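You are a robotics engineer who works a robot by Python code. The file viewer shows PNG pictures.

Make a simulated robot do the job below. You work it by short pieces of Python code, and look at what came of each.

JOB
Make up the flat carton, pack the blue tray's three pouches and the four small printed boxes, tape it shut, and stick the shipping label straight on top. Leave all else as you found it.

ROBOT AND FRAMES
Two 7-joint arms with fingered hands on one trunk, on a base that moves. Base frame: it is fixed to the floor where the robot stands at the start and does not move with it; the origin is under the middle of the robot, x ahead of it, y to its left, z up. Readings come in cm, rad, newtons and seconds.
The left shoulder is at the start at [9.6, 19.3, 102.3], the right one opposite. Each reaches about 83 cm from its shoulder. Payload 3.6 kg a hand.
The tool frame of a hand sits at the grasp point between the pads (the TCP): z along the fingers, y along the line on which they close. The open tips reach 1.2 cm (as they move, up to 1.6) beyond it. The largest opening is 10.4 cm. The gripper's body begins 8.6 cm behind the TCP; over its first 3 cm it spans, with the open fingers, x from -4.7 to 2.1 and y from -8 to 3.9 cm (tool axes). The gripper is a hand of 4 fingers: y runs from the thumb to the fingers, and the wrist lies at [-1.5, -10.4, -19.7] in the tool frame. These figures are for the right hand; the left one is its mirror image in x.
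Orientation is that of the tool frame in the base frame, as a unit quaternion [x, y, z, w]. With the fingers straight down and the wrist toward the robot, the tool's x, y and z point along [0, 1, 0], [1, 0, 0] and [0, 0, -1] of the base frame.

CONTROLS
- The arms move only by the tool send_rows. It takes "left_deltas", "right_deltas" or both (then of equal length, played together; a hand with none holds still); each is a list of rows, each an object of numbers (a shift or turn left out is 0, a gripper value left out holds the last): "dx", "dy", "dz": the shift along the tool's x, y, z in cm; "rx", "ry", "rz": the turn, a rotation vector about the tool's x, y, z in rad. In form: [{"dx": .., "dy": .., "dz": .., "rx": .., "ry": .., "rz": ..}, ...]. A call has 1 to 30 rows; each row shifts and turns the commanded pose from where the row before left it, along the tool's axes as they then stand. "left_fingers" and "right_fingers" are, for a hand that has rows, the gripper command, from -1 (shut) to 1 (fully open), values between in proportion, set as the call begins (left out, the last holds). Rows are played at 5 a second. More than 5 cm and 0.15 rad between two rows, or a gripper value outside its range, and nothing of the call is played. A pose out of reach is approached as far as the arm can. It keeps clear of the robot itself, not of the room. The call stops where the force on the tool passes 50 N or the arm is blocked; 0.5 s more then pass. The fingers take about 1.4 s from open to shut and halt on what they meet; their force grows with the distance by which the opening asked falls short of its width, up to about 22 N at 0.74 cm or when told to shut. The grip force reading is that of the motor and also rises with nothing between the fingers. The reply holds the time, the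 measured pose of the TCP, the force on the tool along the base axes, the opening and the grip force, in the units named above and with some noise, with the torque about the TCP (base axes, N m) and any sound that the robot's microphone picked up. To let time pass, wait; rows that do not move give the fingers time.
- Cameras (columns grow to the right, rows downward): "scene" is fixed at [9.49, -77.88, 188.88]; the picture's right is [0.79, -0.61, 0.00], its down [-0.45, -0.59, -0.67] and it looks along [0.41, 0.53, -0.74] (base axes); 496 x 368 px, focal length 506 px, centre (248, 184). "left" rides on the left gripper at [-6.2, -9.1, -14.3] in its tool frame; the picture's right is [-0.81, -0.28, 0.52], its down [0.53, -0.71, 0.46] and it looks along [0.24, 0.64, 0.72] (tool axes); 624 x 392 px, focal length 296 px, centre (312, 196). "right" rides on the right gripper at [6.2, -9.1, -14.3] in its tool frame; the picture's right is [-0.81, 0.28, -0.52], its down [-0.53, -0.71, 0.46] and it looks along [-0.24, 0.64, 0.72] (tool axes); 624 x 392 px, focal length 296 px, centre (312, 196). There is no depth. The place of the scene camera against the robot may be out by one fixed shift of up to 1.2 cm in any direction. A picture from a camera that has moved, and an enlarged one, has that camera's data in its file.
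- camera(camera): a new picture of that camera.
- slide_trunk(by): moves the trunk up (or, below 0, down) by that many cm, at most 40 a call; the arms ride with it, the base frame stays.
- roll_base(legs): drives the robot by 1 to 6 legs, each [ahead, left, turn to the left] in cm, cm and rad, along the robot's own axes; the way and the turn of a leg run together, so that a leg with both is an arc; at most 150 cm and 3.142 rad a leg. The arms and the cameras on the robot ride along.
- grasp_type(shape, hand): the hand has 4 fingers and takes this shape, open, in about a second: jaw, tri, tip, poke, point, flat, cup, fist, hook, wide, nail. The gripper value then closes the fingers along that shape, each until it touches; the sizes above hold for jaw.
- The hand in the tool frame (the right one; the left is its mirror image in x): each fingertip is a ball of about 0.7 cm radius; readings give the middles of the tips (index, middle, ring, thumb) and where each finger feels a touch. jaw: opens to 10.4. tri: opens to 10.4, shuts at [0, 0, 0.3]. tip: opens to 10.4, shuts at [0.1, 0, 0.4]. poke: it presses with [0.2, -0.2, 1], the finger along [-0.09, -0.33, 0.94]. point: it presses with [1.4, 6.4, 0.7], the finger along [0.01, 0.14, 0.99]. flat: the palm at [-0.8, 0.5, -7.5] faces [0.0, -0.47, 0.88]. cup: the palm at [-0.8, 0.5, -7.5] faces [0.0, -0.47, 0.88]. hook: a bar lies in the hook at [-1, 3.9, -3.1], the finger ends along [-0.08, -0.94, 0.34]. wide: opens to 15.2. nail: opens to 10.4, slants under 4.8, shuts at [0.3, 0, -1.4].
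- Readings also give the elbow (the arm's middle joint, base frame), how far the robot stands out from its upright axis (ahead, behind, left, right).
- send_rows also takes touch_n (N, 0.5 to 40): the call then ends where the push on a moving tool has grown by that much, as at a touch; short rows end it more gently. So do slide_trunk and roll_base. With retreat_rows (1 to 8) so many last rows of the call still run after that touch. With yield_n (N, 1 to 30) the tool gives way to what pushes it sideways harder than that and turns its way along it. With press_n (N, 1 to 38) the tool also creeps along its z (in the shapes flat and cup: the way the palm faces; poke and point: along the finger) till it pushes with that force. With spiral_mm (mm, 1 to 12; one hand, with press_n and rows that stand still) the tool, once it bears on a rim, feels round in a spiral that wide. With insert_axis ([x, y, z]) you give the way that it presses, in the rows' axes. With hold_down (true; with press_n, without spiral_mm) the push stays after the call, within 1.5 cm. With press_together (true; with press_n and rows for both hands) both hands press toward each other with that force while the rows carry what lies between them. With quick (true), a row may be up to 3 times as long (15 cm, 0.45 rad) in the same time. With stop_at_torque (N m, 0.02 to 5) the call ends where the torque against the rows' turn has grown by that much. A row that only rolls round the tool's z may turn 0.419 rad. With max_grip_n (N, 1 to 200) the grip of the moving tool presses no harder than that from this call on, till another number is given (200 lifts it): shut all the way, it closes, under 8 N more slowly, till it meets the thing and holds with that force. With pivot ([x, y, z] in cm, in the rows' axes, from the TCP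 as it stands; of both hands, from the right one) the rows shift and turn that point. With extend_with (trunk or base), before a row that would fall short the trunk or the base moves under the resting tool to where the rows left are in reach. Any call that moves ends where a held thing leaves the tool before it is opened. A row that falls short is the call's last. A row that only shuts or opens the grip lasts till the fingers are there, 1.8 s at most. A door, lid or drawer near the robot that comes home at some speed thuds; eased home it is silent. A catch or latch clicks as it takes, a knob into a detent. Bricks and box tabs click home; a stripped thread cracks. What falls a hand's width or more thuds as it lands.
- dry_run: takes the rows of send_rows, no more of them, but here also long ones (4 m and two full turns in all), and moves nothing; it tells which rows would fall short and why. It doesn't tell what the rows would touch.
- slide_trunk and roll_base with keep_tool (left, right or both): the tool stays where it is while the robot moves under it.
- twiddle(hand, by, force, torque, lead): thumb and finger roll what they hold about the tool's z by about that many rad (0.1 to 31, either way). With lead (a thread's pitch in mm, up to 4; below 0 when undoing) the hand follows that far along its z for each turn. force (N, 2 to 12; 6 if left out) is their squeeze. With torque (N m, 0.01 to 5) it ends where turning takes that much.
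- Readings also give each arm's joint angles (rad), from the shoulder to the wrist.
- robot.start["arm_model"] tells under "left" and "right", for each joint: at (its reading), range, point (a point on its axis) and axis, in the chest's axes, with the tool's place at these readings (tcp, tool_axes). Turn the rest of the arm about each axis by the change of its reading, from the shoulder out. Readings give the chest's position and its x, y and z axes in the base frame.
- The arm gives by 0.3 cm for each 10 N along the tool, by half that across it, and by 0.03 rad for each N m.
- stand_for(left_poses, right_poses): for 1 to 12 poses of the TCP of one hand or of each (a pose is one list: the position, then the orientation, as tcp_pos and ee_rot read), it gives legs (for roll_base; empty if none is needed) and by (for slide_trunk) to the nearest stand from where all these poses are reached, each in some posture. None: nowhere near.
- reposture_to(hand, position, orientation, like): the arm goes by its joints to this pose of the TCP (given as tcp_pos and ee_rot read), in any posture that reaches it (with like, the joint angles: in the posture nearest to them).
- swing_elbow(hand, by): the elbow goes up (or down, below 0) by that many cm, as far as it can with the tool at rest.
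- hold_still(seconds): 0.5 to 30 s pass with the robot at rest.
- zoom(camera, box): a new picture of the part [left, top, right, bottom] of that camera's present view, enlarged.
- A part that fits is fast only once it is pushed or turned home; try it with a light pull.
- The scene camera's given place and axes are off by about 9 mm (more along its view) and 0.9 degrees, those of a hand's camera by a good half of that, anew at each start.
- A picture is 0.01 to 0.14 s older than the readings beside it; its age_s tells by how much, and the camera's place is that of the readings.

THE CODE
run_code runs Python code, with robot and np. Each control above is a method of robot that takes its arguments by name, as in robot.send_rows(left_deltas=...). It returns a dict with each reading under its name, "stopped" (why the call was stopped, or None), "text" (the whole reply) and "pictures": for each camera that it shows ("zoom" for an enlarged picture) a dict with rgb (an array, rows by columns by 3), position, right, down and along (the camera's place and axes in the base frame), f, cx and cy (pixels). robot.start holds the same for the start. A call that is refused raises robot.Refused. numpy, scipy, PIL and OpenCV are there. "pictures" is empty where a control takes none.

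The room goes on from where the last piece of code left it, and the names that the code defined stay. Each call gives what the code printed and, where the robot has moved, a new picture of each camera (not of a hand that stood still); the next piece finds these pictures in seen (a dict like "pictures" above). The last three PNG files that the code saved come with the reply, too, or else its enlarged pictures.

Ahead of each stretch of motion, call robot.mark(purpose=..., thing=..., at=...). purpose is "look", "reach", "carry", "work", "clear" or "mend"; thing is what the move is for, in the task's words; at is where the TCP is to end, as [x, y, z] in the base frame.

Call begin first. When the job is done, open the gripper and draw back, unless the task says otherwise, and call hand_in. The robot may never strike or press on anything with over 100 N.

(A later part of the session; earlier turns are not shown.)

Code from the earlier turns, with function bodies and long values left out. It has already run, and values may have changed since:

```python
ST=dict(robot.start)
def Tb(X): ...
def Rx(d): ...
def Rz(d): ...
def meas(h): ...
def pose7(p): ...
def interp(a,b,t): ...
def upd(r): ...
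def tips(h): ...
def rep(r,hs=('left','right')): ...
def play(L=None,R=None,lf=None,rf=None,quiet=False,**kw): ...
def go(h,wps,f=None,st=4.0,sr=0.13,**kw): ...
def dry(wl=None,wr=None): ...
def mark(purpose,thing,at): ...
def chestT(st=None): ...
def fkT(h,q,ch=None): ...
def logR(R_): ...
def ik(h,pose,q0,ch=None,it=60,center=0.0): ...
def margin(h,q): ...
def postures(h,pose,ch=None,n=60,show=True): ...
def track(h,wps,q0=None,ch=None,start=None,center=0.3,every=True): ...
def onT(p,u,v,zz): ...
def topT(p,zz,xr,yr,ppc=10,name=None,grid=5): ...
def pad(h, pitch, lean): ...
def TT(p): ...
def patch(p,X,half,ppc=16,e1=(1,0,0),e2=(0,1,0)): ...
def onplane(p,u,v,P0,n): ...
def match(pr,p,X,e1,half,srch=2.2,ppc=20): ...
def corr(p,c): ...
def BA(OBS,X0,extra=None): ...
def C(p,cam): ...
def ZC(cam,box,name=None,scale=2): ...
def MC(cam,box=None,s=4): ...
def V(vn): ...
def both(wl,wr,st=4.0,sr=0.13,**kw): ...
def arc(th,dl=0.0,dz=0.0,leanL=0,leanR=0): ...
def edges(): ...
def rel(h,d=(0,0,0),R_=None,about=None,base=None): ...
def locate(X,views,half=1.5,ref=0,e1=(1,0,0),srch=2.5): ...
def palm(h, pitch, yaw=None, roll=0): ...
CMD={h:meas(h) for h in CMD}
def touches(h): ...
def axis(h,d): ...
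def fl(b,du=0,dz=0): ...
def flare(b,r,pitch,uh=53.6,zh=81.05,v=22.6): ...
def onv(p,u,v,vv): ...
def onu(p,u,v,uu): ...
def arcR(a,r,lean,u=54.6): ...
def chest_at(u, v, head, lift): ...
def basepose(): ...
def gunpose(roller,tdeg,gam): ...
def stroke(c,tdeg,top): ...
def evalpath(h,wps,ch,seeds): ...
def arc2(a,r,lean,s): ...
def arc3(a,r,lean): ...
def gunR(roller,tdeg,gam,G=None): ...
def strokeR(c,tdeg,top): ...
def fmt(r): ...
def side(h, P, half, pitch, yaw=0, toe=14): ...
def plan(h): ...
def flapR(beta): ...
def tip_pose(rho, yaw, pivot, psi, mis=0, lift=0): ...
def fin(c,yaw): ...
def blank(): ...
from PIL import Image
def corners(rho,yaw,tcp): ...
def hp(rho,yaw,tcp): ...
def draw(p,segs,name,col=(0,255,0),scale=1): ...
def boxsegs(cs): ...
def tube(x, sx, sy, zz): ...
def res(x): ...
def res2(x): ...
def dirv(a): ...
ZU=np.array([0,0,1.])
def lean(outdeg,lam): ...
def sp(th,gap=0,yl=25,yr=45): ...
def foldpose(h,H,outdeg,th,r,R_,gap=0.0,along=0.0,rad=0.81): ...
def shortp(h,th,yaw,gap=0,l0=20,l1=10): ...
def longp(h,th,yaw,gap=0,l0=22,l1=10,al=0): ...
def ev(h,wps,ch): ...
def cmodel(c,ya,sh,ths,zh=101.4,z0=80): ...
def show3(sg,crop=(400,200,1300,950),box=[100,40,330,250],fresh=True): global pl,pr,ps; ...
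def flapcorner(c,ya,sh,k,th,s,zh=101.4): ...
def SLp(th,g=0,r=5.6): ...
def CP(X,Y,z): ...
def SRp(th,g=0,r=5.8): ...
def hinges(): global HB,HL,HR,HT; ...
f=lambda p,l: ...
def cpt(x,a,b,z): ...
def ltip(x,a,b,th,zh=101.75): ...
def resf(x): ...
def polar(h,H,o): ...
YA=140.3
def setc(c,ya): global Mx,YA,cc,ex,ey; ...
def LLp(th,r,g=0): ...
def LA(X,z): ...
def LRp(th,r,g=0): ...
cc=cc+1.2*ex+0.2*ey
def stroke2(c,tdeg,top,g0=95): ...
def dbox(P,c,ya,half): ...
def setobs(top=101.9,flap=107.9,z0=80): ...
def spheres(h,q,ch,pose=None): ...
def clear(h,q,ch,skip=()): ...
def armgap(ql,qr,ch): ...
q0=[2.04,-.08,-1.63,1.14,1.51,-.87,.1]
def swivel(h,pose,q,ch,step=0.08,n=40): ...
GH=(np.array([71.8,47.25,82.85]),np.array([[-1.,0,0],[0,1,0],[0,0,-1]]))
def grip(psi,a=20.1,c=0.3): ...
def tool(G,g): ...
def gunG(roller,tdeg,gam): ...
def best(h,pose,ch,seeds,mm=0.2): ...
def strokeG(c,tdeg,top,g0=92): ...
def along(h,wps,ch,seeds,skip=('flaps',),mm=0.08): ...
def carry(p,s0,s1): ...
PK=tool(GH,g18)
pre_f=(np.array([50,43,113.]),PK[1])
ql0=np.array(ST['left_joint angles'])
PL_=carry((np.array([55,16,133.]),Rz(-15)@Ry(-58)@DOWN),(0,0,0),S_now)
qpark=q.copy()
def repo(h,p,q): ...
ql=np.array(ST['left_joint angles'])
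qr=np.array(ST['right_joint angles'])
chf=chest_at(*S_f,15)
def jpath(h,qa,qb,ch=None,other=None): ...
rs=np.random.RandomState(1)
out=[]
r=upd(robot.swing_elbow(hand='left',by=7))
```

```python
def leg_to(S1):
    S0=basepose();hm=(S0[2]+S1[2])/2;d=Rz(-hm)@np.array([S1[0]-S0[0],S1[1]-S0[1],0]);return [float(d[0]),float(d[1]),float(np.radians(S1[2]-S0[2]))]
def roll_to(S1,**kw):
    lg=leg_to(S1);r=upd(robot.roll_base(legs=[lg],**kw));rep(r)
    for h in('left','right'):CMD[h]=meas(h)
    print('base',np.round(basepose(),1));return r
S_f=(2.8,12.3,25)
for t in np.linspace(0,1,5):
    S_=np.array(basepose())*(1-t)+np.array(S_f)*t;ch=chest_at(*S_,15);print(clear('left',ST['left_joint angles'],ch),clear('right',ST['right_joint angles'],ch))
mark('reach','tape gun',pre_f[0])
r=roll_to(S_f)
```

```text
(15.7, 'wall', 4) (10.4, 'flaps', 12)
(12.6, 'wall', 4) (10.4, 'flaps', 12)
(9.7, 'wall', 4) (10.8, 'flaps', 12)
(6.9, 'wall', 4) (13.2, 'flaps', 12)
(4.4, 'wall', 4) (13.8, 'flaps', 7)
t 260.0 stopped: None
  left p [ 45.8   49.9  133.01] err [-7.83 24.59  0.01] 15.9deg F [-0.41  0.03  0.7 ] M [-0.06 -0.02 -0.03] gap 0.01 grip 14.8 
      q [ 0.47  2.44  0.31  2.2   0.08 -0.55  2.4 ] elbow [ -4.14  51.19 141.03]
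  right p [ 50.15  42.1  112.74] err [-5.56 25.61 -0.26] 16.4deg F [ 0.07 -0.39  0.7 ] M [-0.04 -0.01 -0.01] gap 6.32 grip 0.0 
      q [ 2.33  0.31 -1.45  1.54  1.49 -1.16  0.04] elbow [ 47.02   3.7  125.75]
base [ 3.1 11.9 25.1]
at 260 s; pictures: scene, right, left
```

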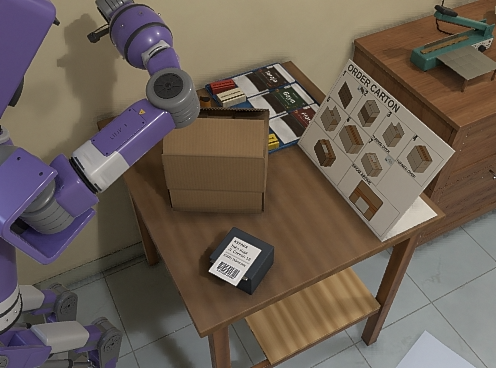

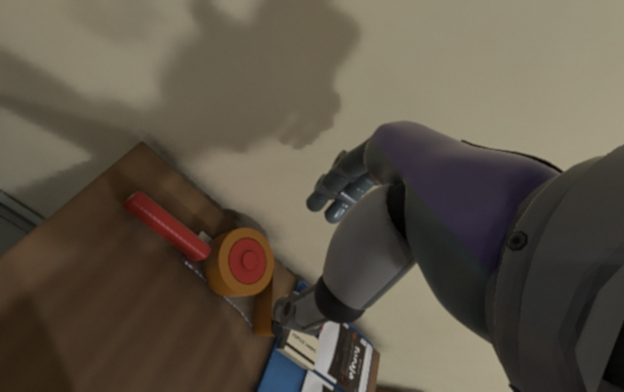

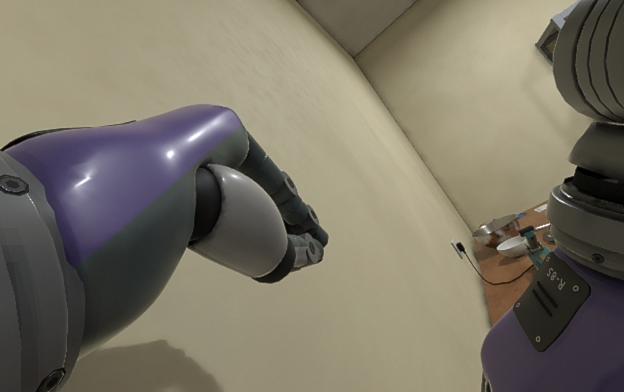

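```python
def gunsegs(G):
    T=lambda a,b,c:G[0]+G[1]@np.array([a,b,c]);S=[]
    for (a0,b0,r_) in[(0,0,1.2),(10.5,5.95,5.4)]:
        for c_ in(-2.55,2.55):
            k=[T(a0+r_*np.cos(t),b0+r_*np.sin(t),c_) for t in np.linspace(0,2*np.pi,17)];S+=list(zip(k[:-1],k[1:]))
    S+=boxsegs([T(a,b,c_) for a in(16.4,29.4) for b in(2.45,4.75) for c_ in(-1.65,1.65)]);S.append((T(1.1,2.35,-2.55),T(1.1,2.35,2.55)))
    return S
mid=(PK[0]+[-1,-1.5,14],PK[1]);r=dry(None,[mid,PK]);track('right',[mid,PK])
mark('reach','tape gun',PK[0])
r=go('right',[mid],f=0.25);print(clear('right',ST['right_joint angles'],chestT()))
pr=MC('right');draw(pr,gunsegs(GH),'b.png');Image.open('b.png').crop((100,300,1700,1568)).save('b.png')
```

```text
every row is in reach
right fingertips at the last pose, as now bent (base frame): [[59.6, 45.5, 81.9], [61.2, 45.3, 82.5], [62.7, 45.0, 83.4], [58.8, 37.6, 82.3]]
   right [ 1.9   0.1  -1.38  1.36  1.02 -1.08  0.05] err 0.000 m 0.51 elbow [ 45.79  10.13 112.47] wrist [ 46.03  38.9  115.77]
   right [ 1.62  0.   -1.37  1.09  0.83 -0.86 -0.08] err 0.000 m 0.40 elbow [ 42.16  11.97 104.31] wrist [ 47.03  40.4  101.77]
t 261.6 stopped: None
  right p [50.58 49.37 96.49] err [-0.12  0.02 -0.06] 0.3deg F [ 0.3   0.05 -0.5 ] M [-0.01 -0.04  0.01] gap 6.32 grip 0.0 
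      q [ 2.08  0.12 -1.64  1.36  1.2  -0.91  0.15] elbow [ 46.06   9.94 117.17]
  > right joints allow a turn about the tool's z of: [1.92, -0.873]
(3.4, 'flaps', 7)
at 262 s; pictures: scene, right, b.png
```

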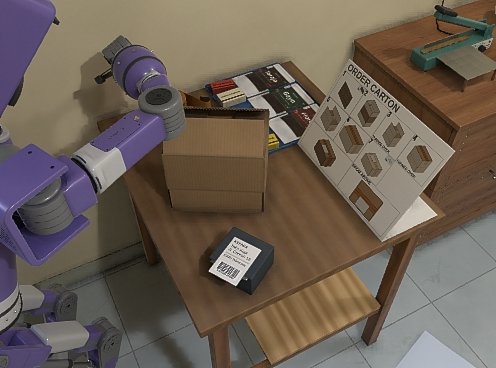

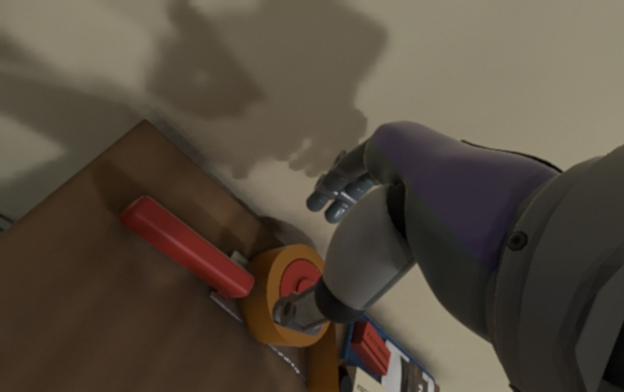

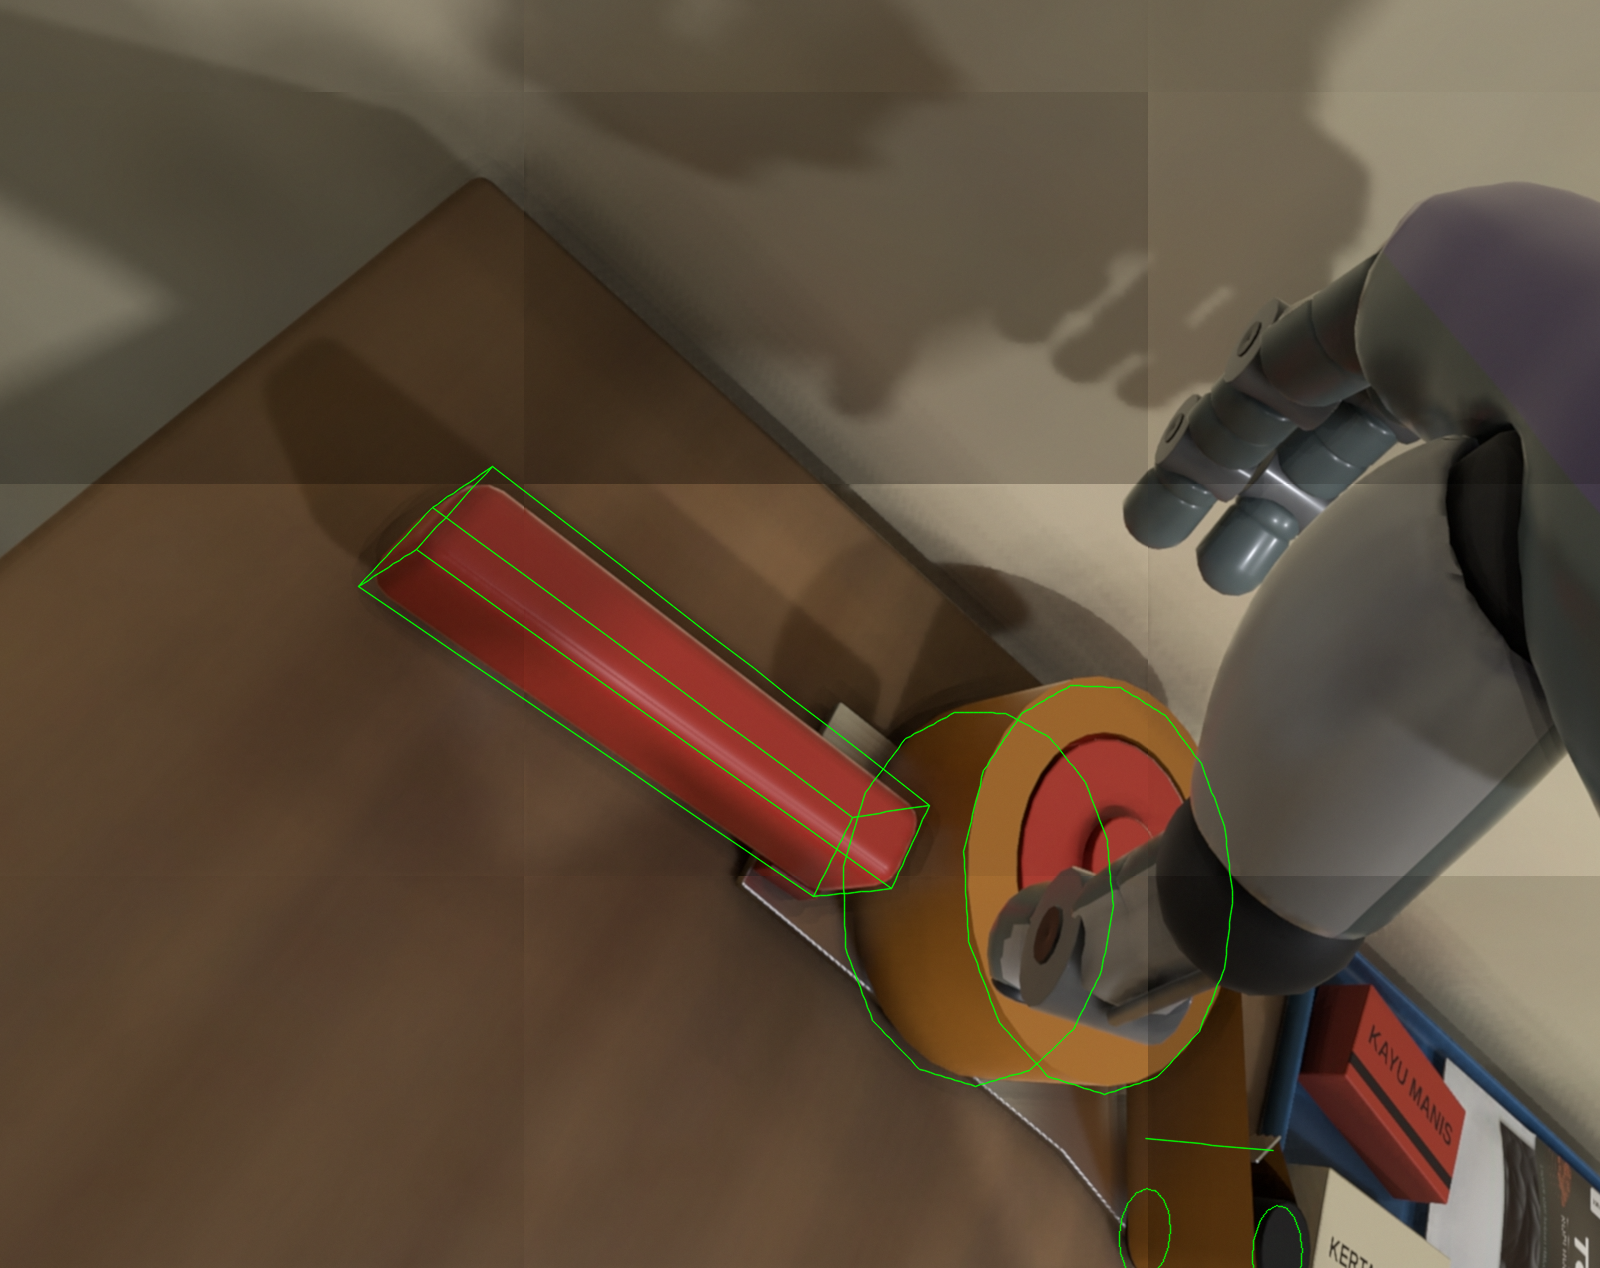

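```python
def flappts(thT=52,thB=43):
    P=[]
    for sgn,th in((1,thT),(-1,thB)):
        for r_ in np.linspace(0,9.05,7):
            for y in np.linspace(-12.4,12.4,20):P.append(CP(sgn*(9.05-r_*np.sin(np.radians(th))),y,101.75+r_*np.cos(np.radians(th))))
    return np.array(P)
FP=flappts()
def clf(h,q,ch=None):
    ch=ch or chestT();S=spheres(h,q,ch);D=np.linalg.norm(S[:,None,:3]-FP[None],axis=-1).min(1)-S[:,3];return round(float(D.min()),1),int(D.argmin()),clear(h,q,ch,('flaps',))
qr=np.array(ST['right_joint angles'])
o=swivel('right',mid,qr,chestT(),step=0.12,n=10);o.sort(key=lambda q:np.array(fkT('right',q)[2])[3][2])
for q in o[::2]:
    q2=track('right',[PK],q,chestT(),mid,center=0,every=False)
    print(np.array(fkT('right',q)[2])[3].round(0),q.round(2),clf('right',q)[0],'->',np.array(fkT('right',q2)[2])[3].round(0),q2.round(2),'m%.2f'%margin('right',q2),clf('right',q2))
```

```text
[ 34.  18. 100.] [ 1.35 -0.33 -0.45  1.36  0.24 -1.54 -0.57] 6.3 -> [32. 16. 97.] [ 1.21 -0.3  -0.49  1.09  0.22 -1.15 -0.65] m0.10 (7.7, 8, (5.9, 'carton', 7))
[ 39.  15. 102.] [ 1.46 -0.16 -0.68  1.36  0.48 -1.47 -0.37] 2.3 -> [36. 14. 98.] [ 1.31 -0.17 -0.76  1.09  0.42 -1.09 -0.46] m0.23 (5.0, 5, (3.9, 'carton', 7))
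[ 42.  12. 105.] [ 1.59 -0.03 -0.92  1.36  0.69 -1.35 -0.2 ] 0.1 -> [ 39.  13. 100.] [ 1.43 -0.07 -1.01  1.09  0.6  -1.01 -0.29] m0.33 (2.0, 5, (1.2, 'carton', 5))
[ 44.  11. 108.] [ 1.75  0.06 -1.16  1.36  0.87 -1.22 -0.06] -0.0 -> [ 41.  12. 103.] [ 1.56 -0.01 -1.26  1.09  0.76 -0.91 -0.15] m0.39 (-0.1, 5, (-0.6, 'carton', 5))
[ 46.  10. 113.] [ 1.91  0.11 -1.4   1.36  1.04 -1.07  0.06] 1.3 -> [ 43.  12. 106.] [ 1.7   0.01 -1.5   1.09  0.91 -0.8  -0.01] m0.42 (-1.0, 5, (-0.4, 'carton', 5))
[ 46.  10. 117.] [ 2.08  0.12 -1.63  1.36  1.2  -0.91  0.15] 3.7 -> [ 44.  13. 109.] [ 1.83  0.01 -1.75  1.09  1.06 -0.68  0.11] m0.41 (-0.6, 5, (1.1, 'carton', 7))
[ 46.  11. 122.] [ 2.24  0.09 -1.87  1.36  1.36 -0.74  0.22] 5.9 -> [ 44.  14. 113.] [ 1.97 -0.04 -1.99  1.09  1.2  -0.54  0.23] m0.37 (0.4, 6, (2.4, 'carton', 7))
[ 44.  12. 126.] [ 2.4   0.02 -2.11  1.36  1.55 -0.55  0.26] 8.2 -> [ 43.  16. 116.] [ 2.1  -0.12 -2.25  1.09  1.37 -0.38  0.33] m0.29 (2.1, 7, (4.2, 'carton', 7))
[ 41.  14. 129.] [ 2.53 -0.08 -2.32  1.36  1.79 -0.38  0.22] 10.4 -> [ 41.  18. 119.] [ 2.22 -0.25 -2.54  1.09  1.62 -0.19  0.38] m0.02 (4.2, 7, (5.8, 'carton', 8))
[ 39.  15. 131.] [ 2.6  -0.16 -2.45  1.36  2.04 -0.27  0.1 ] 11.3 -> [ 40.  19. 120.] [ 2.23 -0.26 -2.57  1.09  1.66 -0.17  0.37] m0.00 (4.4, 7, (6.0, 'carton', 8))
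[ 38.  16. 132.] [ 2.64 -0.21 -2.53  1.36  2.28 -0.21 -0.06] 11.9 -> [ 40.  19. 120.] [ 2.23 -0.26 -2.57  1.09  1.66 -0.17  0.37] m0.00 (4.4, 7, (6.0, 'carton', 8))
at 262 s; pictures: none, as the robot has not moved
```

```python
r=upd(robot.swing_elbow(hand='right',by=10));rep(r,['right'])
r=go('right',[(PK[0]+[0,0,7.5],PK[1]),(PK[0]+[0,0,4],PK[1])],f=0.1,st=3);print(clf('right',ST['right_joint angles']))
```

```text
t 263.0 stopped: None
  right p [50.6  49.38 96.5 ] err [-0.1   0.03 -0.05] 0.3deg F [-0.03  0.2  -0.3 ] M [ 0.01 -0.01 -0.03] gap 6.32 grip 0.1 
      q [ 2.44 -0.01 -2.18  1.36  1.62 -0.5   0.26] elbow [ 42.96  12.42 127.2 ]
t 264.4 stopped: None
  right p [51.37 50.88 86.63] err [-0.33  0.03  0.08] 0.3deg F [-1.59 -0.17 -1.1 ] M [0.   0.   0.01] gap 5.64 grip 0.1 
      q [ 2.09 -0.02 -2.03  1.17  1.29 -0.55  0.25] elbow [ 44.33  13.56 116.77]
  > right joints allow a turn about the tool's z of: [0.0, 0.0]
(1.8, 6, (5.2, 'carton', 7))
at 264 s; pictures: scene, right
```

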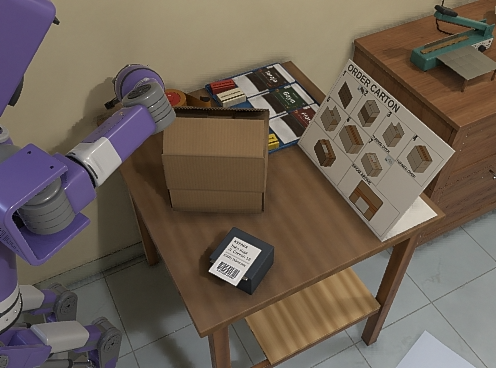

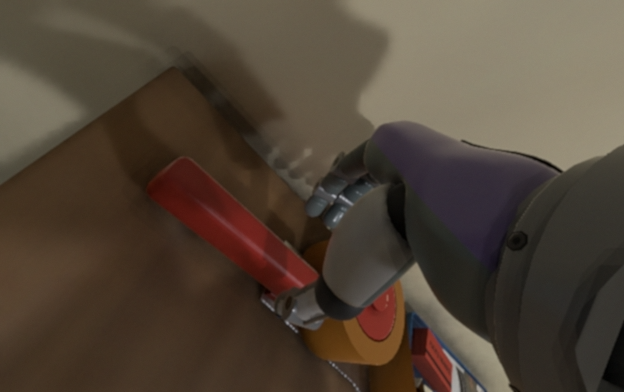

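```python
r=upd(robot.swing_elbow(hand='right',by=4));rep(r,['right'])
r=go('right',[PK],f=0.1,st=2,touch_n=8);print(clf('right',ST['right_joint angles']));print(tips('right'))
ps=MC('scene',[90,40,330,250]);draw(ps,cmodel(cc,YA,-1,[None,None,52,43]),'a.png');Image.open('a.png').crop((360,160,1200,900)).save('a.png')
pr=C(robot.camera(camera='right')['pictures']['right'],'right');draw(pr,gunsegs(GH),'b.png',scale=2)
```

```text
t 265.4 stopped: None
  right p [51.35 50.89 86.67] err [-0.35  0.04  0.12] 0.4deg F [ 0.11  0.53 -0.4 ] M [0.01 0.02 0.01] gap 5.64 grip 0.1 
      q [ 2.25 -0.12 -2.3   1.18  1.49 -0.36  0.34] elbow [ 42.71  15.56 120.64]
t 267.3 stopped: None
  right p [51.63 50.88 82.68] err [-0.07  0.03  0.13] 0.3deg F [0.26 0.86 0.5 ] M [-0.05 -0.02 -0.01] gap 5.64 grip 0.0 
      q [ 2.09 -0.11 -2.24  1.08  1.37 -0.39  0.31] elbow [ 42.83  15.73 115.99]
  > right joints allow a turn about the tool's z of: [0.0, 0.0]
(2.0, 7, (4.1, 'carton', 7))
[[51.12 54.42 82.04]
 [52.79 54.46 82.59]
 [54.23 54.51 83.56]
 [51.69 47.24 82.41]]
at 267 s; pictures: scene, right, a.png, b.png
```

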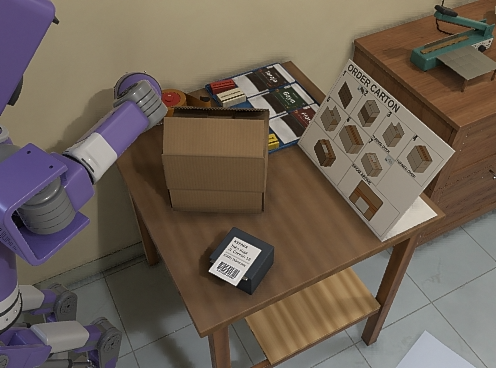

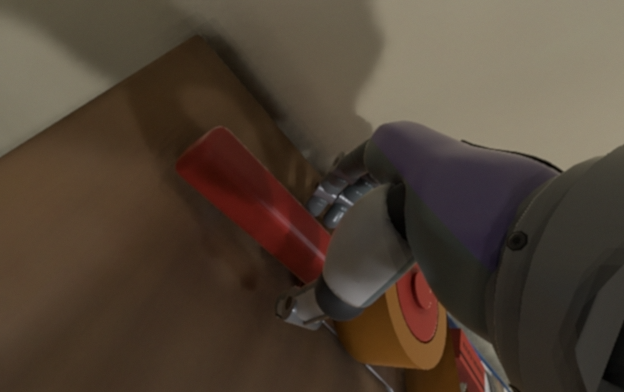

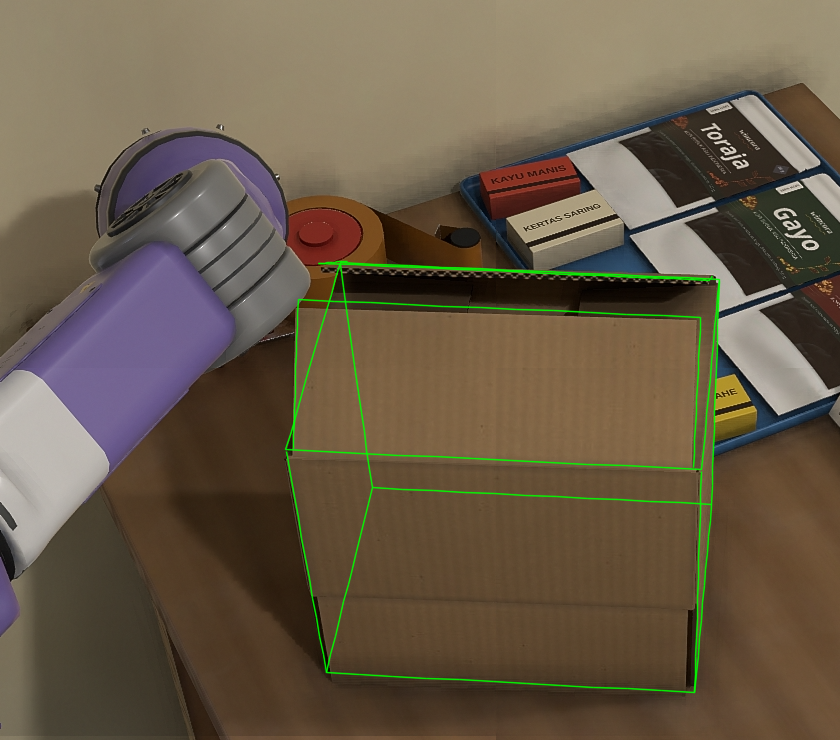

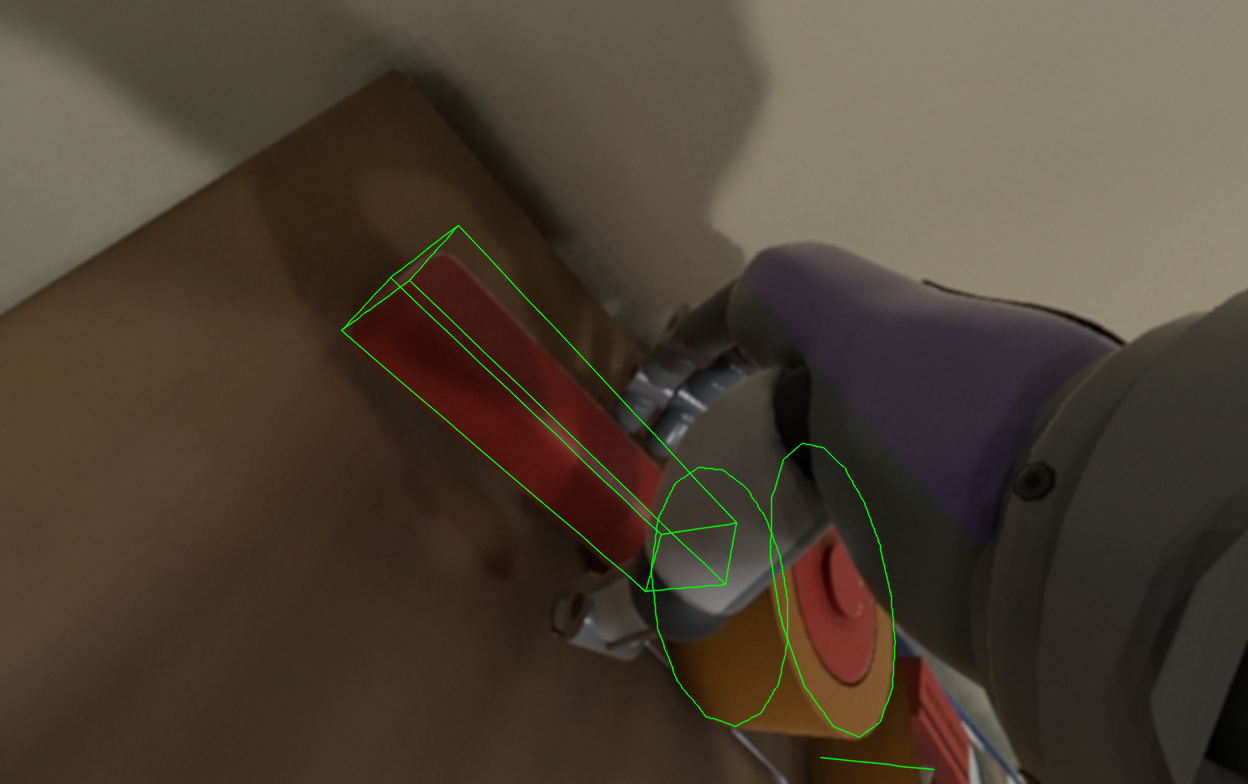

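```python
PK2=(PK[0]+[0.1,0,-0.25],PK[1])
r=play(R=[PK2,PK2,PK2,PK2],rf=-1,max_grip_n=200,quiet=True)
r=play(R=[PK2]*2,rf=-1);print(touches('right'))
g_act=(GH[1].T@(meas('right')[0]-GH[0]),GH[1].T@meas('right')[1]);print(g_act[0])
mark('carry','tape gun',PK2[0]+[0,0,30])
r=go('right',[(PK2[0]+[0,-0.3,3.5],PK[1])],st=1.2)
r=play(R=[CMD['right']]*3)
def gunnow(g=None):
    g=g or g_act;p,R_=meas('right');Rg=R_@g[1].T;return (p-Rg@g[0],Rg)
ps=MC('scene',[90,40,330,250]);draw(ps,gunsegs(gunnow()),'a.png');Image.open('a.png').crop((360,160,1200,900)).save('a.png')
pr=C(robot.camera(camera='right')['pictures']['right'],'right');draw(pr,gunsegs(gunnow()),'b.png',scale=2)
```

```text
t 269.7 stopped: None
  right p [51.81 51.01 82.38] err [0.01 0.16 0.08] 0.3deg F [0.99 0.17 1.4 ] M [-0.   -0.03  0.01] gap 1.01 grip 21.6 
      q [ 2.07 -0.1  -2.21  1.07  1.35 -0.4   0.29] elbow [ 43.08  15.37 115.43]
  > left_mean force: [0.07, -0.27, 0.1]
  > right_mean force: [-0.06, 0.43, 0.44]
  > right_touch: [[0.98, 0.66, 0.5], [-1.12, 0.59, 0.51], [-2.76, 0.55, 0.09], [0.09, -1.53, 0.31]]
  > right joints allow a turn about the tool's z of: [0.0, 0.0]
[array([51.03, 51.67, 81.6 ]), array([53.03, 51.61, 82.24]), array([54.46, 51.58, 83.15]), array([51.83, 49.48, 82.06])]
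[19.99  3.76  0.47]
t 270.8 stopped: None
  right p [51.81 50.45 85.69] err [ 0.01 -0.1  -0.11] 0.5deg F [-0.12  0.08 -3.4 ] M [-0.07  0.14  0.08] gap 1.07 grip 21.8 
      q [ 2.1  -0.03 -2.08  1.17  1.32 -0.51  0.26] elbow [ 44.43  13.84 116.73]
  > right_touch: [[0.4, 0.78, 0.43], [-1.1, 0.62, 0.33], [-2.65, 0.52, 0.05], [0.14, -1.38, 0.3]]
  > right joints allow a turn about the tool's z of: [0.0, 0.0]
t 271.8 stopped: None
  right p [51.78 50.46 85.71] err [-0.02 -0.09 -0.09] 0.2deg F [ 0.73 -0.69 -2.4 ] M [-0.13  0.01 -0.05] gap 1.06 grip 22.0 
      q [ 2.1  -0.03 -2.08  1.18  1.29 -0.51  0.29] elbow [ 43.91  13.68 116.73]
  > left_mean force: [0.09, 0.26, -0.11]
  > right_mean force: [0.13, 0.09, -2.73]
  > right_touch: [[1.22, 0.7, 0.47], [-1.06, 0.67, 0.28], [-2.77, 0.55, 0.0], [0.32, -1.45, 0.35]]
  > right joints allow a turn about the tool's z of: [0.0, 0.0]
at 272 s; pictures: scene, right, a.png, b.png
```

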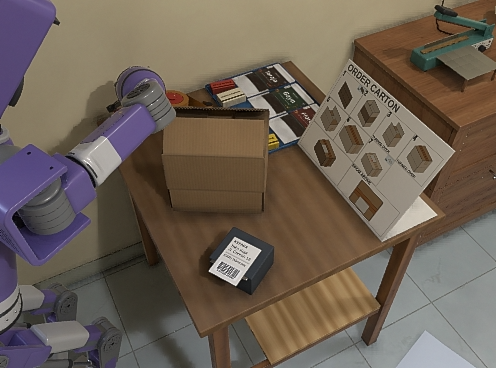

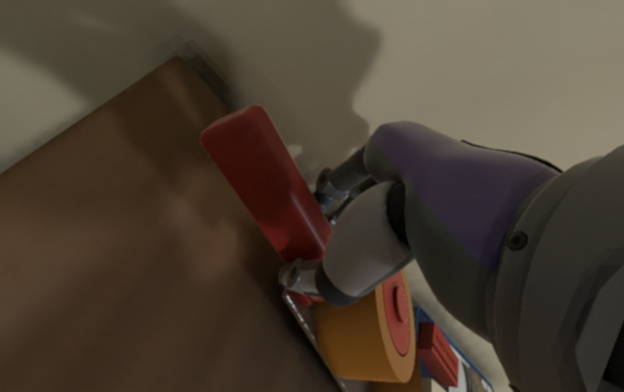

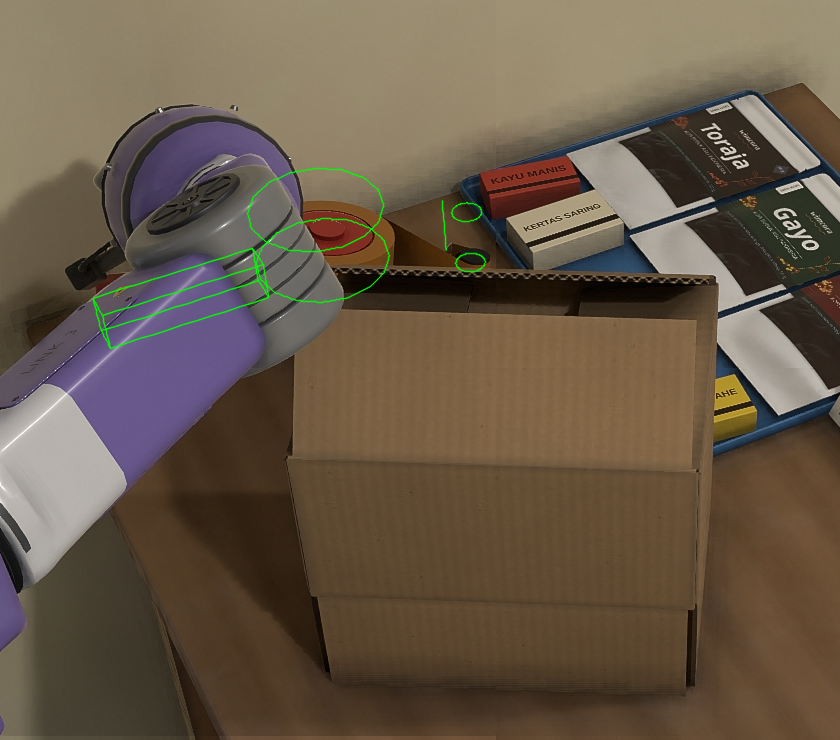

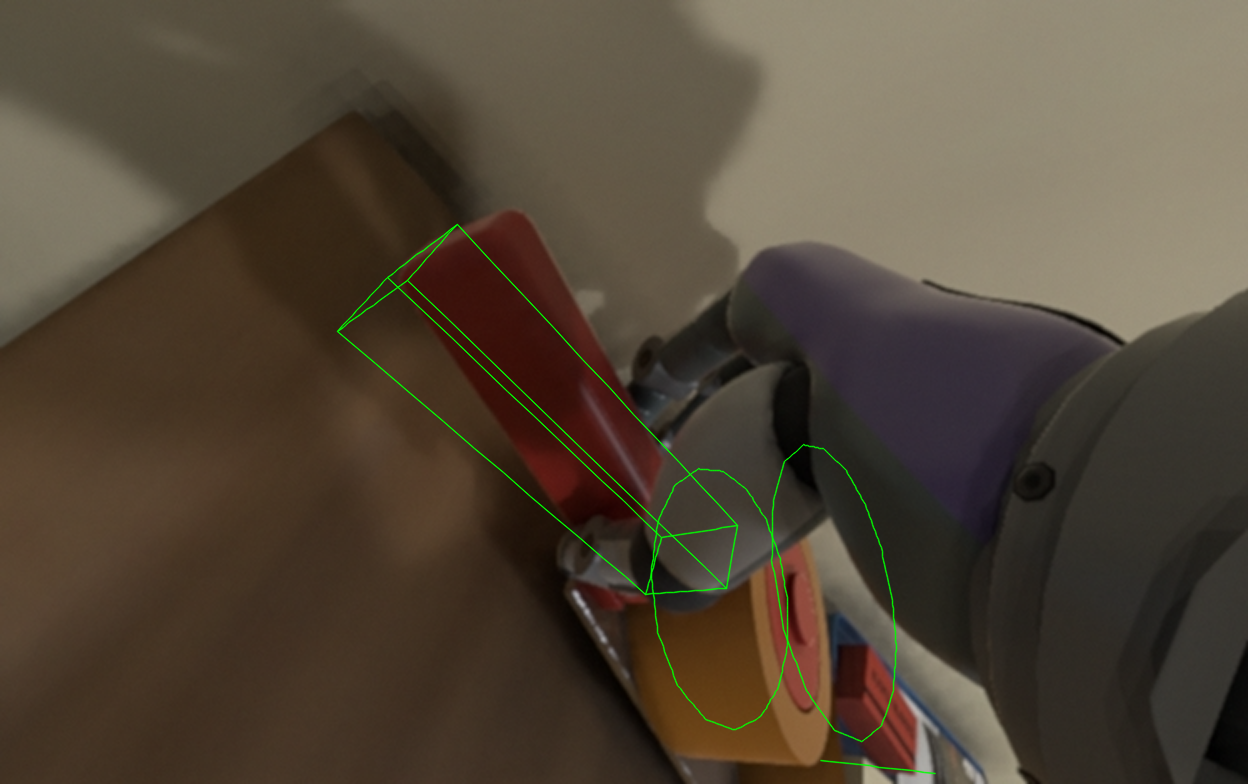

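```python
def lying(a_deg,edge_pt,a_edge=17.8):
    a=dirv(a_deg);c=-ZU;b=np.cross(c,a);R_=np.column_stack([a,b,c]);return (np.array([edge_pt[0],edge_pt[1],82.85])-a*a_edge-b*3.6,R_)
def hookg(phi,a=22.3,bar=(-0.0,3.9,-3.1)):
    R_=Rx(phi);return (np.array([a,3.6,0])-R_@np.array(bar),R_)
print(tool(GH,hookg(30)),tool(GH,hookg(30))[0]+tool(GH,hookg(30))[1]@[-1.5,-10.4,-19.7])
for ad,ve in[(180,42),(195,38),(195,42),(205,36)]:
    G=lying(ad,(37.2,ve));print(ad,ve,'roller',G[0])
    for nm,g in[('pinch',g_act),('h30',hookg(30)),('h45',hookg(45)),('h60',hookg(60))]:
        o=[(int(np.array(fkT('right',q)[2])[3][2]),min(clf('right',q)[0],clf('right',q)[2][0]),round(margin('right',q),2)) for q in swivel('right',tool(G,g),ST['right_joint angles'],chestT(),step=0.2,n=15)];o.sort();print('   ',nm,o[::2])
```

```text
(array([49.5 , 45.92, 82.12]), array([[-1.  ,  0.  ,  0.  ],
       [ 0.  ,  0.87, -0.5 ],
       [ 0.  , -0.5 , -0.87]])) [ 51.    46.77 104.38]
180 42 roller [55.   38.4  82.85]
    pinch [(87, 9.7, 0.2), (88, 9.7, 0.06), (92, 6.2, 0.53), (101, 1.2, 0.6), (111, 2.4, 0.53), (119, 6.1, 0.34), (125, 9.6, 0.13)]
    h30 [(93, 7.7, 0.08), (99, 1.5, 0.33), (108, 1.2, 0.46), (118, 5.6, 0.34), (125, 8.7, 0.13)]
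    h45 [(99, 3.5, 0.05), (106, 1.2, 0.29), (114, 4.9, 0.24), (120, 8.7, 0.1)]
    h60 [(104, 6.9, 0.03), (109, 7.1, 0.06), (114, 7.5, 0.0)]
195 38 roller [55.33 39.13 82.85]
    pinch [(86, 8.9, 0.41), (87, 9.5, 0.09), (91, 5.1, 0.47), (98, 1.3, 0.47), (108, -0.2, 0.47), (115, 2.0, 0.44), (121, 4.1, 0.22), (125, 6.4, 0.07)]
    h30 [(93, 4.6, 0.08), (100, -0.2, 0.38), (110, 0.9, 0.6), (120, 3.9, 0.42), (127, 8.4, 0.12)]
    h45 [(101, 0.6, 0.12), (110, 2.1, 0.42), (120, 7.2, 0.28), (126, 8.8, 0.07)]
    h60 [(107, 2.4, 0.14), (115, 6.3, 0.17)]
195 42 roller [55.33 43.13 82.85]
    pinch [(87, 9.5, 0.13), (88, 6.6, 0.42), (94, 3.2, 0.61), (103, -0.4, 0.61), (112, 1.7, 0.58), (119, 3.9, 0.33), (124, 6.3, 0.16), (126, 8.7, 0.03)]
    h30 [(93, 6.4, 0.09), (100, 0.5, 0.36), (109, 1.0, 0.49), (119, 5.1, 0.36), (125, 8.6, 0.16)]
    h45 [(99, 2.9, 0.05), (106, 1.0, 0.31), (115, 5.3, 0.25), (122, 8.8, 0.09)]
    h60 [(104, 5.6, 0.03), (110, 6.5, 0.08), (115, 8.4, 0.0)]
205 36 roller [54.85 40.26 82.85]
    pinch [(86, 8.5, 0.38), (87, 6.4, 0.43), (93, 3.1, 0.43), (101, 0.8, 0.43), (109, 0.1, 0.43), (116, 1.6, 0.4), (121, 2.9, 0.21), (124, 4.1, 0.08)]
    h30 [(93, 2.7, 0.11), (101, -0.9, 0.42), (111, 0.4, 0.65), (121, 3.1, 0.38), (127, 7.4, 0.09)]
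    h45 [(101, -0.2, 0.15), (111, 2.2, 0.49), (121, 6.8, 0.33), (127, 8.8, 0.1)]
    h60 [(106, 1.0, 0.12), (116, 6.2, 0.23), (123, 8.6, 0.03)]
at 272 s; pictures: none, as the robot has not moved
```

```python
sd2=[[1.76,0.62,-0.91,1.47,0.57,-0.88,2.04],[1.7,0.5,-1.0,1.2,0.0,-0.3,2.3],[1.7,0.5,-1.0,1.2,1.5,-0.5,1.2],[1.7,0.5,-1.0,1.2,-1.2,-0.6,2.9]]
for phi in(15,30,45,60):
    for stand in[(-2,6,10),(3,5,10),(7,4,12),(3,12,25),(8,8,5)]:
        r_=along('right',[tool(G_,hookg(phi)) for G_ in strokeG(cc,YA,101.9)],chest_at(*stand,15),sd2)
        print(phi,stand,None if r_ is None else (r_[0],r_[1],r_[2][0].round(2).tolist(),r_[2][-2].round(2).tolist()))
```

```text
15 (-2, 6, 10) (0.28, (10.3, 'label', 4), [1.67, 0.58, -0.84, 1.37, 0.81, -0.43, 1.88], [1.05, 0.07, -1.23, 2.15, -0.83, -0.97, 1.81])
15 (3, 5, 10) (0.2, (7.1, 'label', 4), [1.54, 0.61, -0.72, 1.64, 0.6, -0.58, 2.05], [1.05, 0.01, -1.38, 2.18, -0.93, -1.12, 1.8])
15 (7, 4, 12) (0.14, (5.8, 'table', 4), [1.64, 0.81, -0.97, 1.85, 0.37, -0.61, 2.51], [1.03, -0.05, -1.47, 2.19, -1.01, -1.23, 1.78])
15 (3, 12, 25) None
15 (8, 8, 5) (0.07, (5.7, 'table', 4), [1.48, 0.62, -0.71, 1.81, 0.59, -0.64, 2.09], [0.99, -0.02, -1.52, 2.29, -1.0, -1.18, 1.74])
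30 (-2, 6, 10) (0.21, (9.6, 'label', 4), [1.72, 0.59, -0.83, 1.16, 1.87, -0.48, 0.86], [1.25, 0.19, -1.22, 2.27, -0.35, -1.05, 1.69])
30 (3, 5, 10) (0.14, (6.1, 'label', 4), [1.74, 0.76, -1.02, 1.47, 1.64, -0.31, 1.27], [1.26, 0.1, -1.35, 2.32, -0.46, -1.21, 1.73])
30 (7, 4, 12) (0.07, (5.0, 'label', 4), [1.29, 0.42, -0.21, 1.7, 1.09, -0.85, 1.32], [1.17, 0.02, -1.4, 2.35, -0.57, -1.31, 1.64])
30 (3, 12, 25) None
30 (8, 8, 5) (0.01, (5.4, 'label', 4), [1.32, 0.32, -0.21, 1.65, 1.16, -0.91, 1.2], [1.16, 0.04, -1.46, 2.44, -0.54, -1.28, 1.63])
45 (-2, 6, 10) (0.21, (9.6, 'label', 4), [1.77, 0.41, -0.55, 0.73, 2.04, -0.98, 0.42], [1.42, 0.28, -1.15, 2.3, 0.14, -1.04, 1.59])
45 (3, 5, 10) (0.12, (7.0, 'label', 4), [1.62, 0.57, -0.63, 1.18, 2.02, -0.79, 0.65], [1.47, 0.2, -1.28, 2.38, 0.02, -1.21, 1.71])
45 (7, 4, 12) (0.05, (6.2, 'label', 4), [2.42, 0.86, -2.1, 1.47, 0.73, 0.47, 2.66], [1.57, 0.13, -1.41, 2.43, -0.07, -1.38, 1.86])
45 (3, 12, 25) None
45 (8, 8, 5) None
60 (-2, 6, 10) None
60 (3, 5, 10) (0.17, (11.1, 'label', 4), [1.78, 0.4, -0.52, 0.68, 2.12, -1.26, 0.34], [1.62, 0.27, -1.17, 2.34, 0.51, -1.13, 1.59])
60 (7, 4, 12) (0.1, (10.2, 'label', 4), [1.6, 0.57, -0.52, 1.13, 2.15, -1.09, 0.53], [1.67, 0.21, -1.26, 2.42, 0.41, -1.26, 1.75])
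60 (3, 12, 25) None
60 (8, 8, 5) (0.03, (10.5, 'label', 4), [1.65, 0.46, -0.54, 1.02, 2.15, -1.18, 0.48], [1.66, 0.2, -1.26, 2.48, 0.46, -1.22, 1.71])
at 272 s; pictures: none, as the robot has not moved
```

```python
GE=lying(184,(37.2,43),17.6);PE=tool(GE,g_act);print(PE[0],GE[0])
r0=CMD['right'];m1=interp(r0,PE,0.25);m1=(np.array([m1[0][0],m1[0][1],83.2]),m1[1]);m2=interp(r0,PE,0.9);m2=(np.array([m2[0][0],m2[0][1],83.0]),m2[1])
r=dry(None,[m1,m2,PE])
r=upd(robot.swing_elbow(hand='right',by=4));print(Tb(ST['right_elbow']))
mark('carry','tape gun',PE[0])
r=go('right',[m1,interp(m1,m2,0.5)],st=2.2);print(clf('right',ST['right_joint angles']))
if min(clf('right',ST['right_joint angles'])[0],clf('right',ST['right_joint angles'])[2][0])<2.5:
    r=upd(robot.swing_elbow(hand='right',by=5))
r=go('right',[m2,(PE[0]+[0,0,0.05],PE[1])],st=2.2);print(clf('right',ST['right_joint angles']))
ps=MC('scene',[60,40,300,250]);draw(ps,gunsegs(GE),'a.png');Image.open('a.png').crop((240,160,1100,900)).save('a.png')
pr=MC('right');draw(pr,gunsegs(GE)+[((37.2,20,80),(37.2,60,80))],'b.png');Image.open('b.png').resize((1248,784)).save('b.png')
```

```text
[34.8  43.   82.38] [55.01 40.64 82.85]
every row is in reach
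right fingertips at the last pose, as now bent (base frame): [[40.6, 37.8, 81.5], [42.7, 37.6, 82.3], [44.2, 37.4, 83.1], [41.1, 34.6, 82.0]]
[ 42.67  15.95 120.71]
t 274.5 stopped: None
  right p [41.8  46.32 83.09] err [-0.23  0.11 -0.01] 0.4deg F [ 1.35 -0.79 -1.8 ] M [-0.03 -0.01 -0.04] gap 1.07 grip 21.4 
      q [ 2.04  0.07 -2.03  1.62  0.75 -0.72  0.78] elbow [ 45.81  10.68 115.23]
  > right_touch: [[0.31, 0.84, 0.44], [-0.98, 0.52, 0.36], [-2.7, 0.42, -0.11], [-0.16, -1.61, 0.37]]
  > right joints allow a turn about the tool's z of: [1.92, -0.349]
(1.7, 6, (4.2, 'carton', 7))
t 276.8 stopped: None
  right p [34.73 43.12 82.34] err [-0.08  0.12 -0.09] 0.2deg F [-0.77 -0.84  0.1 ] M [ 0.06 -0.04  0.03] gap 1.07 grip 22.4 
      q [ 2.02  0.08 -2.03  1.88  0.58 -0.91  0.97] elbow [ 46.03  10.95 114.36]
  > right_touch: [[0.44, 0.74, 0.52], [-1.1, 0.71, 0.29], [-2.86, 0.56, -0.1], [-0.19, -1.5, 0.29]]
  > right joints allow a turn about the tool's z of: [1.92, -0.524]
(3.3, 6, (4.7, 'carton', 6))
at 277 s; pictures: scene, right, a.png, b.png
```

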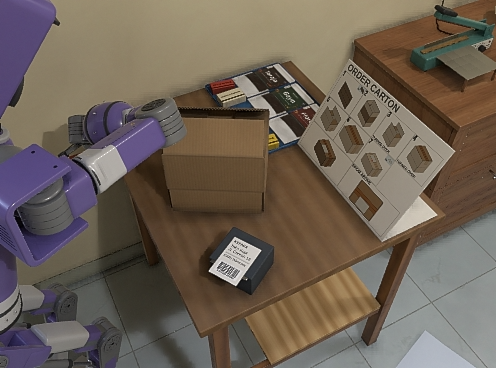

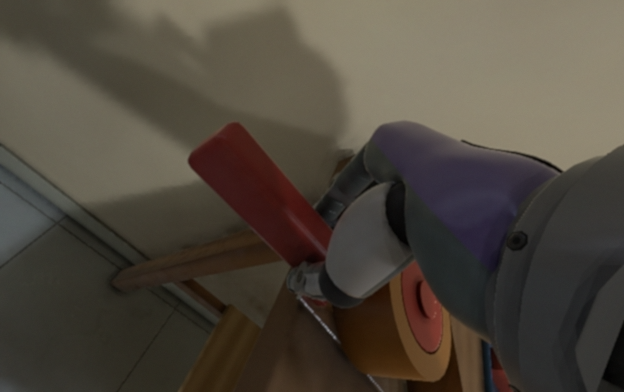

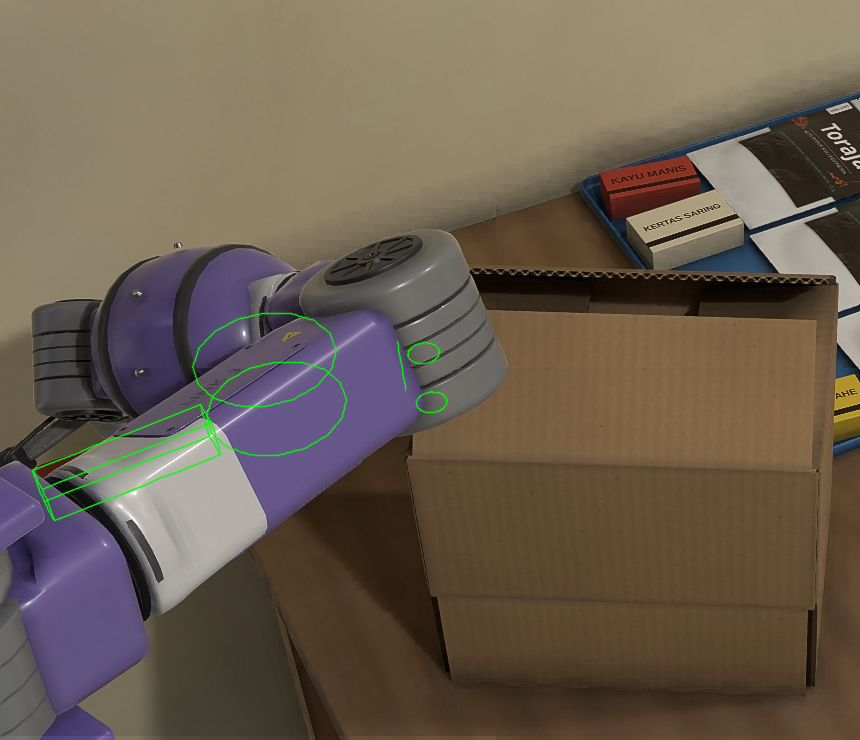

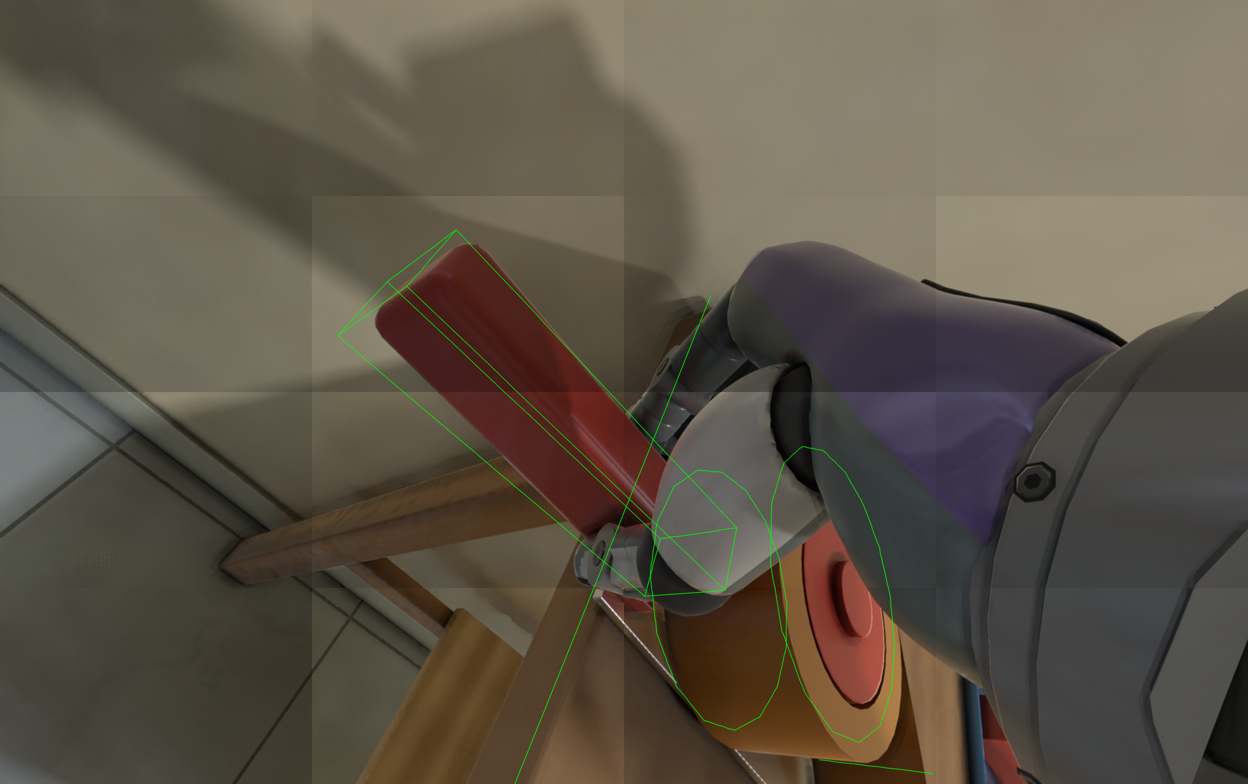

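```python
PHIH=40
HK=tool(GE,hookg(PHIH));up=(HK[0]+9*ZU+1.5*GE[1][:,1],HK[1]);print(HK[0],up[0])
r0=CMD['right'];w=[(r0[0]+4*ZU,r0[1]),up];r=dry(None,w);track('right',w)
mark('clear','tape gun',up[0])
r=play(R=[r0,r0],rf=0.0,quiet=True)
r=go('right',w,f=0.0,st=2.5);print(clf('right',ST['right_joint angles']))
r=upd(robot.grasp_type(shape='hook',hand='right'));rep(r,['right']);print(ST['right_fingertips'],clf('right',ST['right_joint angles']))
pr=MC('right');draw(pr,gunsegs(GE)+[((37.2,20,80),(37.2,60,80))],'b.png');Image.open('b.png').resize((1248,784)).save('b.png')
pl=C(robot.camera(camera='left')['pictures']['left'],'left')
```

```text
[32.86 37.7  82.98] [32.75 39.2  91.98]
every row is in reach
right fingertips at the last pose, as now bent (base frame): [[38.5, 33.8, 90.8], [40.1, 33.8, 91.0], [41.7, 33.8, 91.3], [38.8, 31.4, 93.0]]
   right [ 1.91  0.16 -1.8   1.93  0.66 -1.07  0.73] err 0.000 m 0.56 elbow [ 46.4    8.47 111.4 ] wrist [ 30.89  32.23 105.64]
   right [ 2.04 -0.12 -1.65  1.41  1.58 -1.54  0.33] err 0.000 m 0.28 elbow [ 42.49  16.39 116.07] wrist [ 33.92  43.96 113.8 ]
t 280.8 stopped: None
  right p [32.87 39.04 92.04] err [ 0.12 -0.16  0.06] 0.4deg F [ 0.18  0.13 -0.9 ] M [ 0.01  0.02 -0.01] gap 5.18 grip 0.1 
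      q [ 2.1  -0.13 -1.72  1.41  1.66 -1.47  0.32] elbow [ 42.22  16.66 118.12]
  > right joints allow a turn about the tool's z of: [0.873, -1.047]
(7.3, 4, (11.4, 'carton', 4))
t 282.4 stopped: None
  right p [32.87 39.07 92.06] err [ 0.12 -0.13  0.08] 0.1deg F [-1.04  0.13 -0.6 ] M [-0.01 -0.01  0.03] gap 3.98 grip 0.1 
      q [ 2.1  -0.13 -1.72  1.41  1.66 -1.47  0.32] elbow [ 42.22  16.66 118.12]
[[0.81, 3.3, -1.7], [-1.08, 3.95, -0.95], [-2.84, 3.35, -1.39], [4.98, 4.89, -4.2]] (7.3, 4, (11.4, 'carton', 4))
at 282 s; pictures: scene, right, b.png
```

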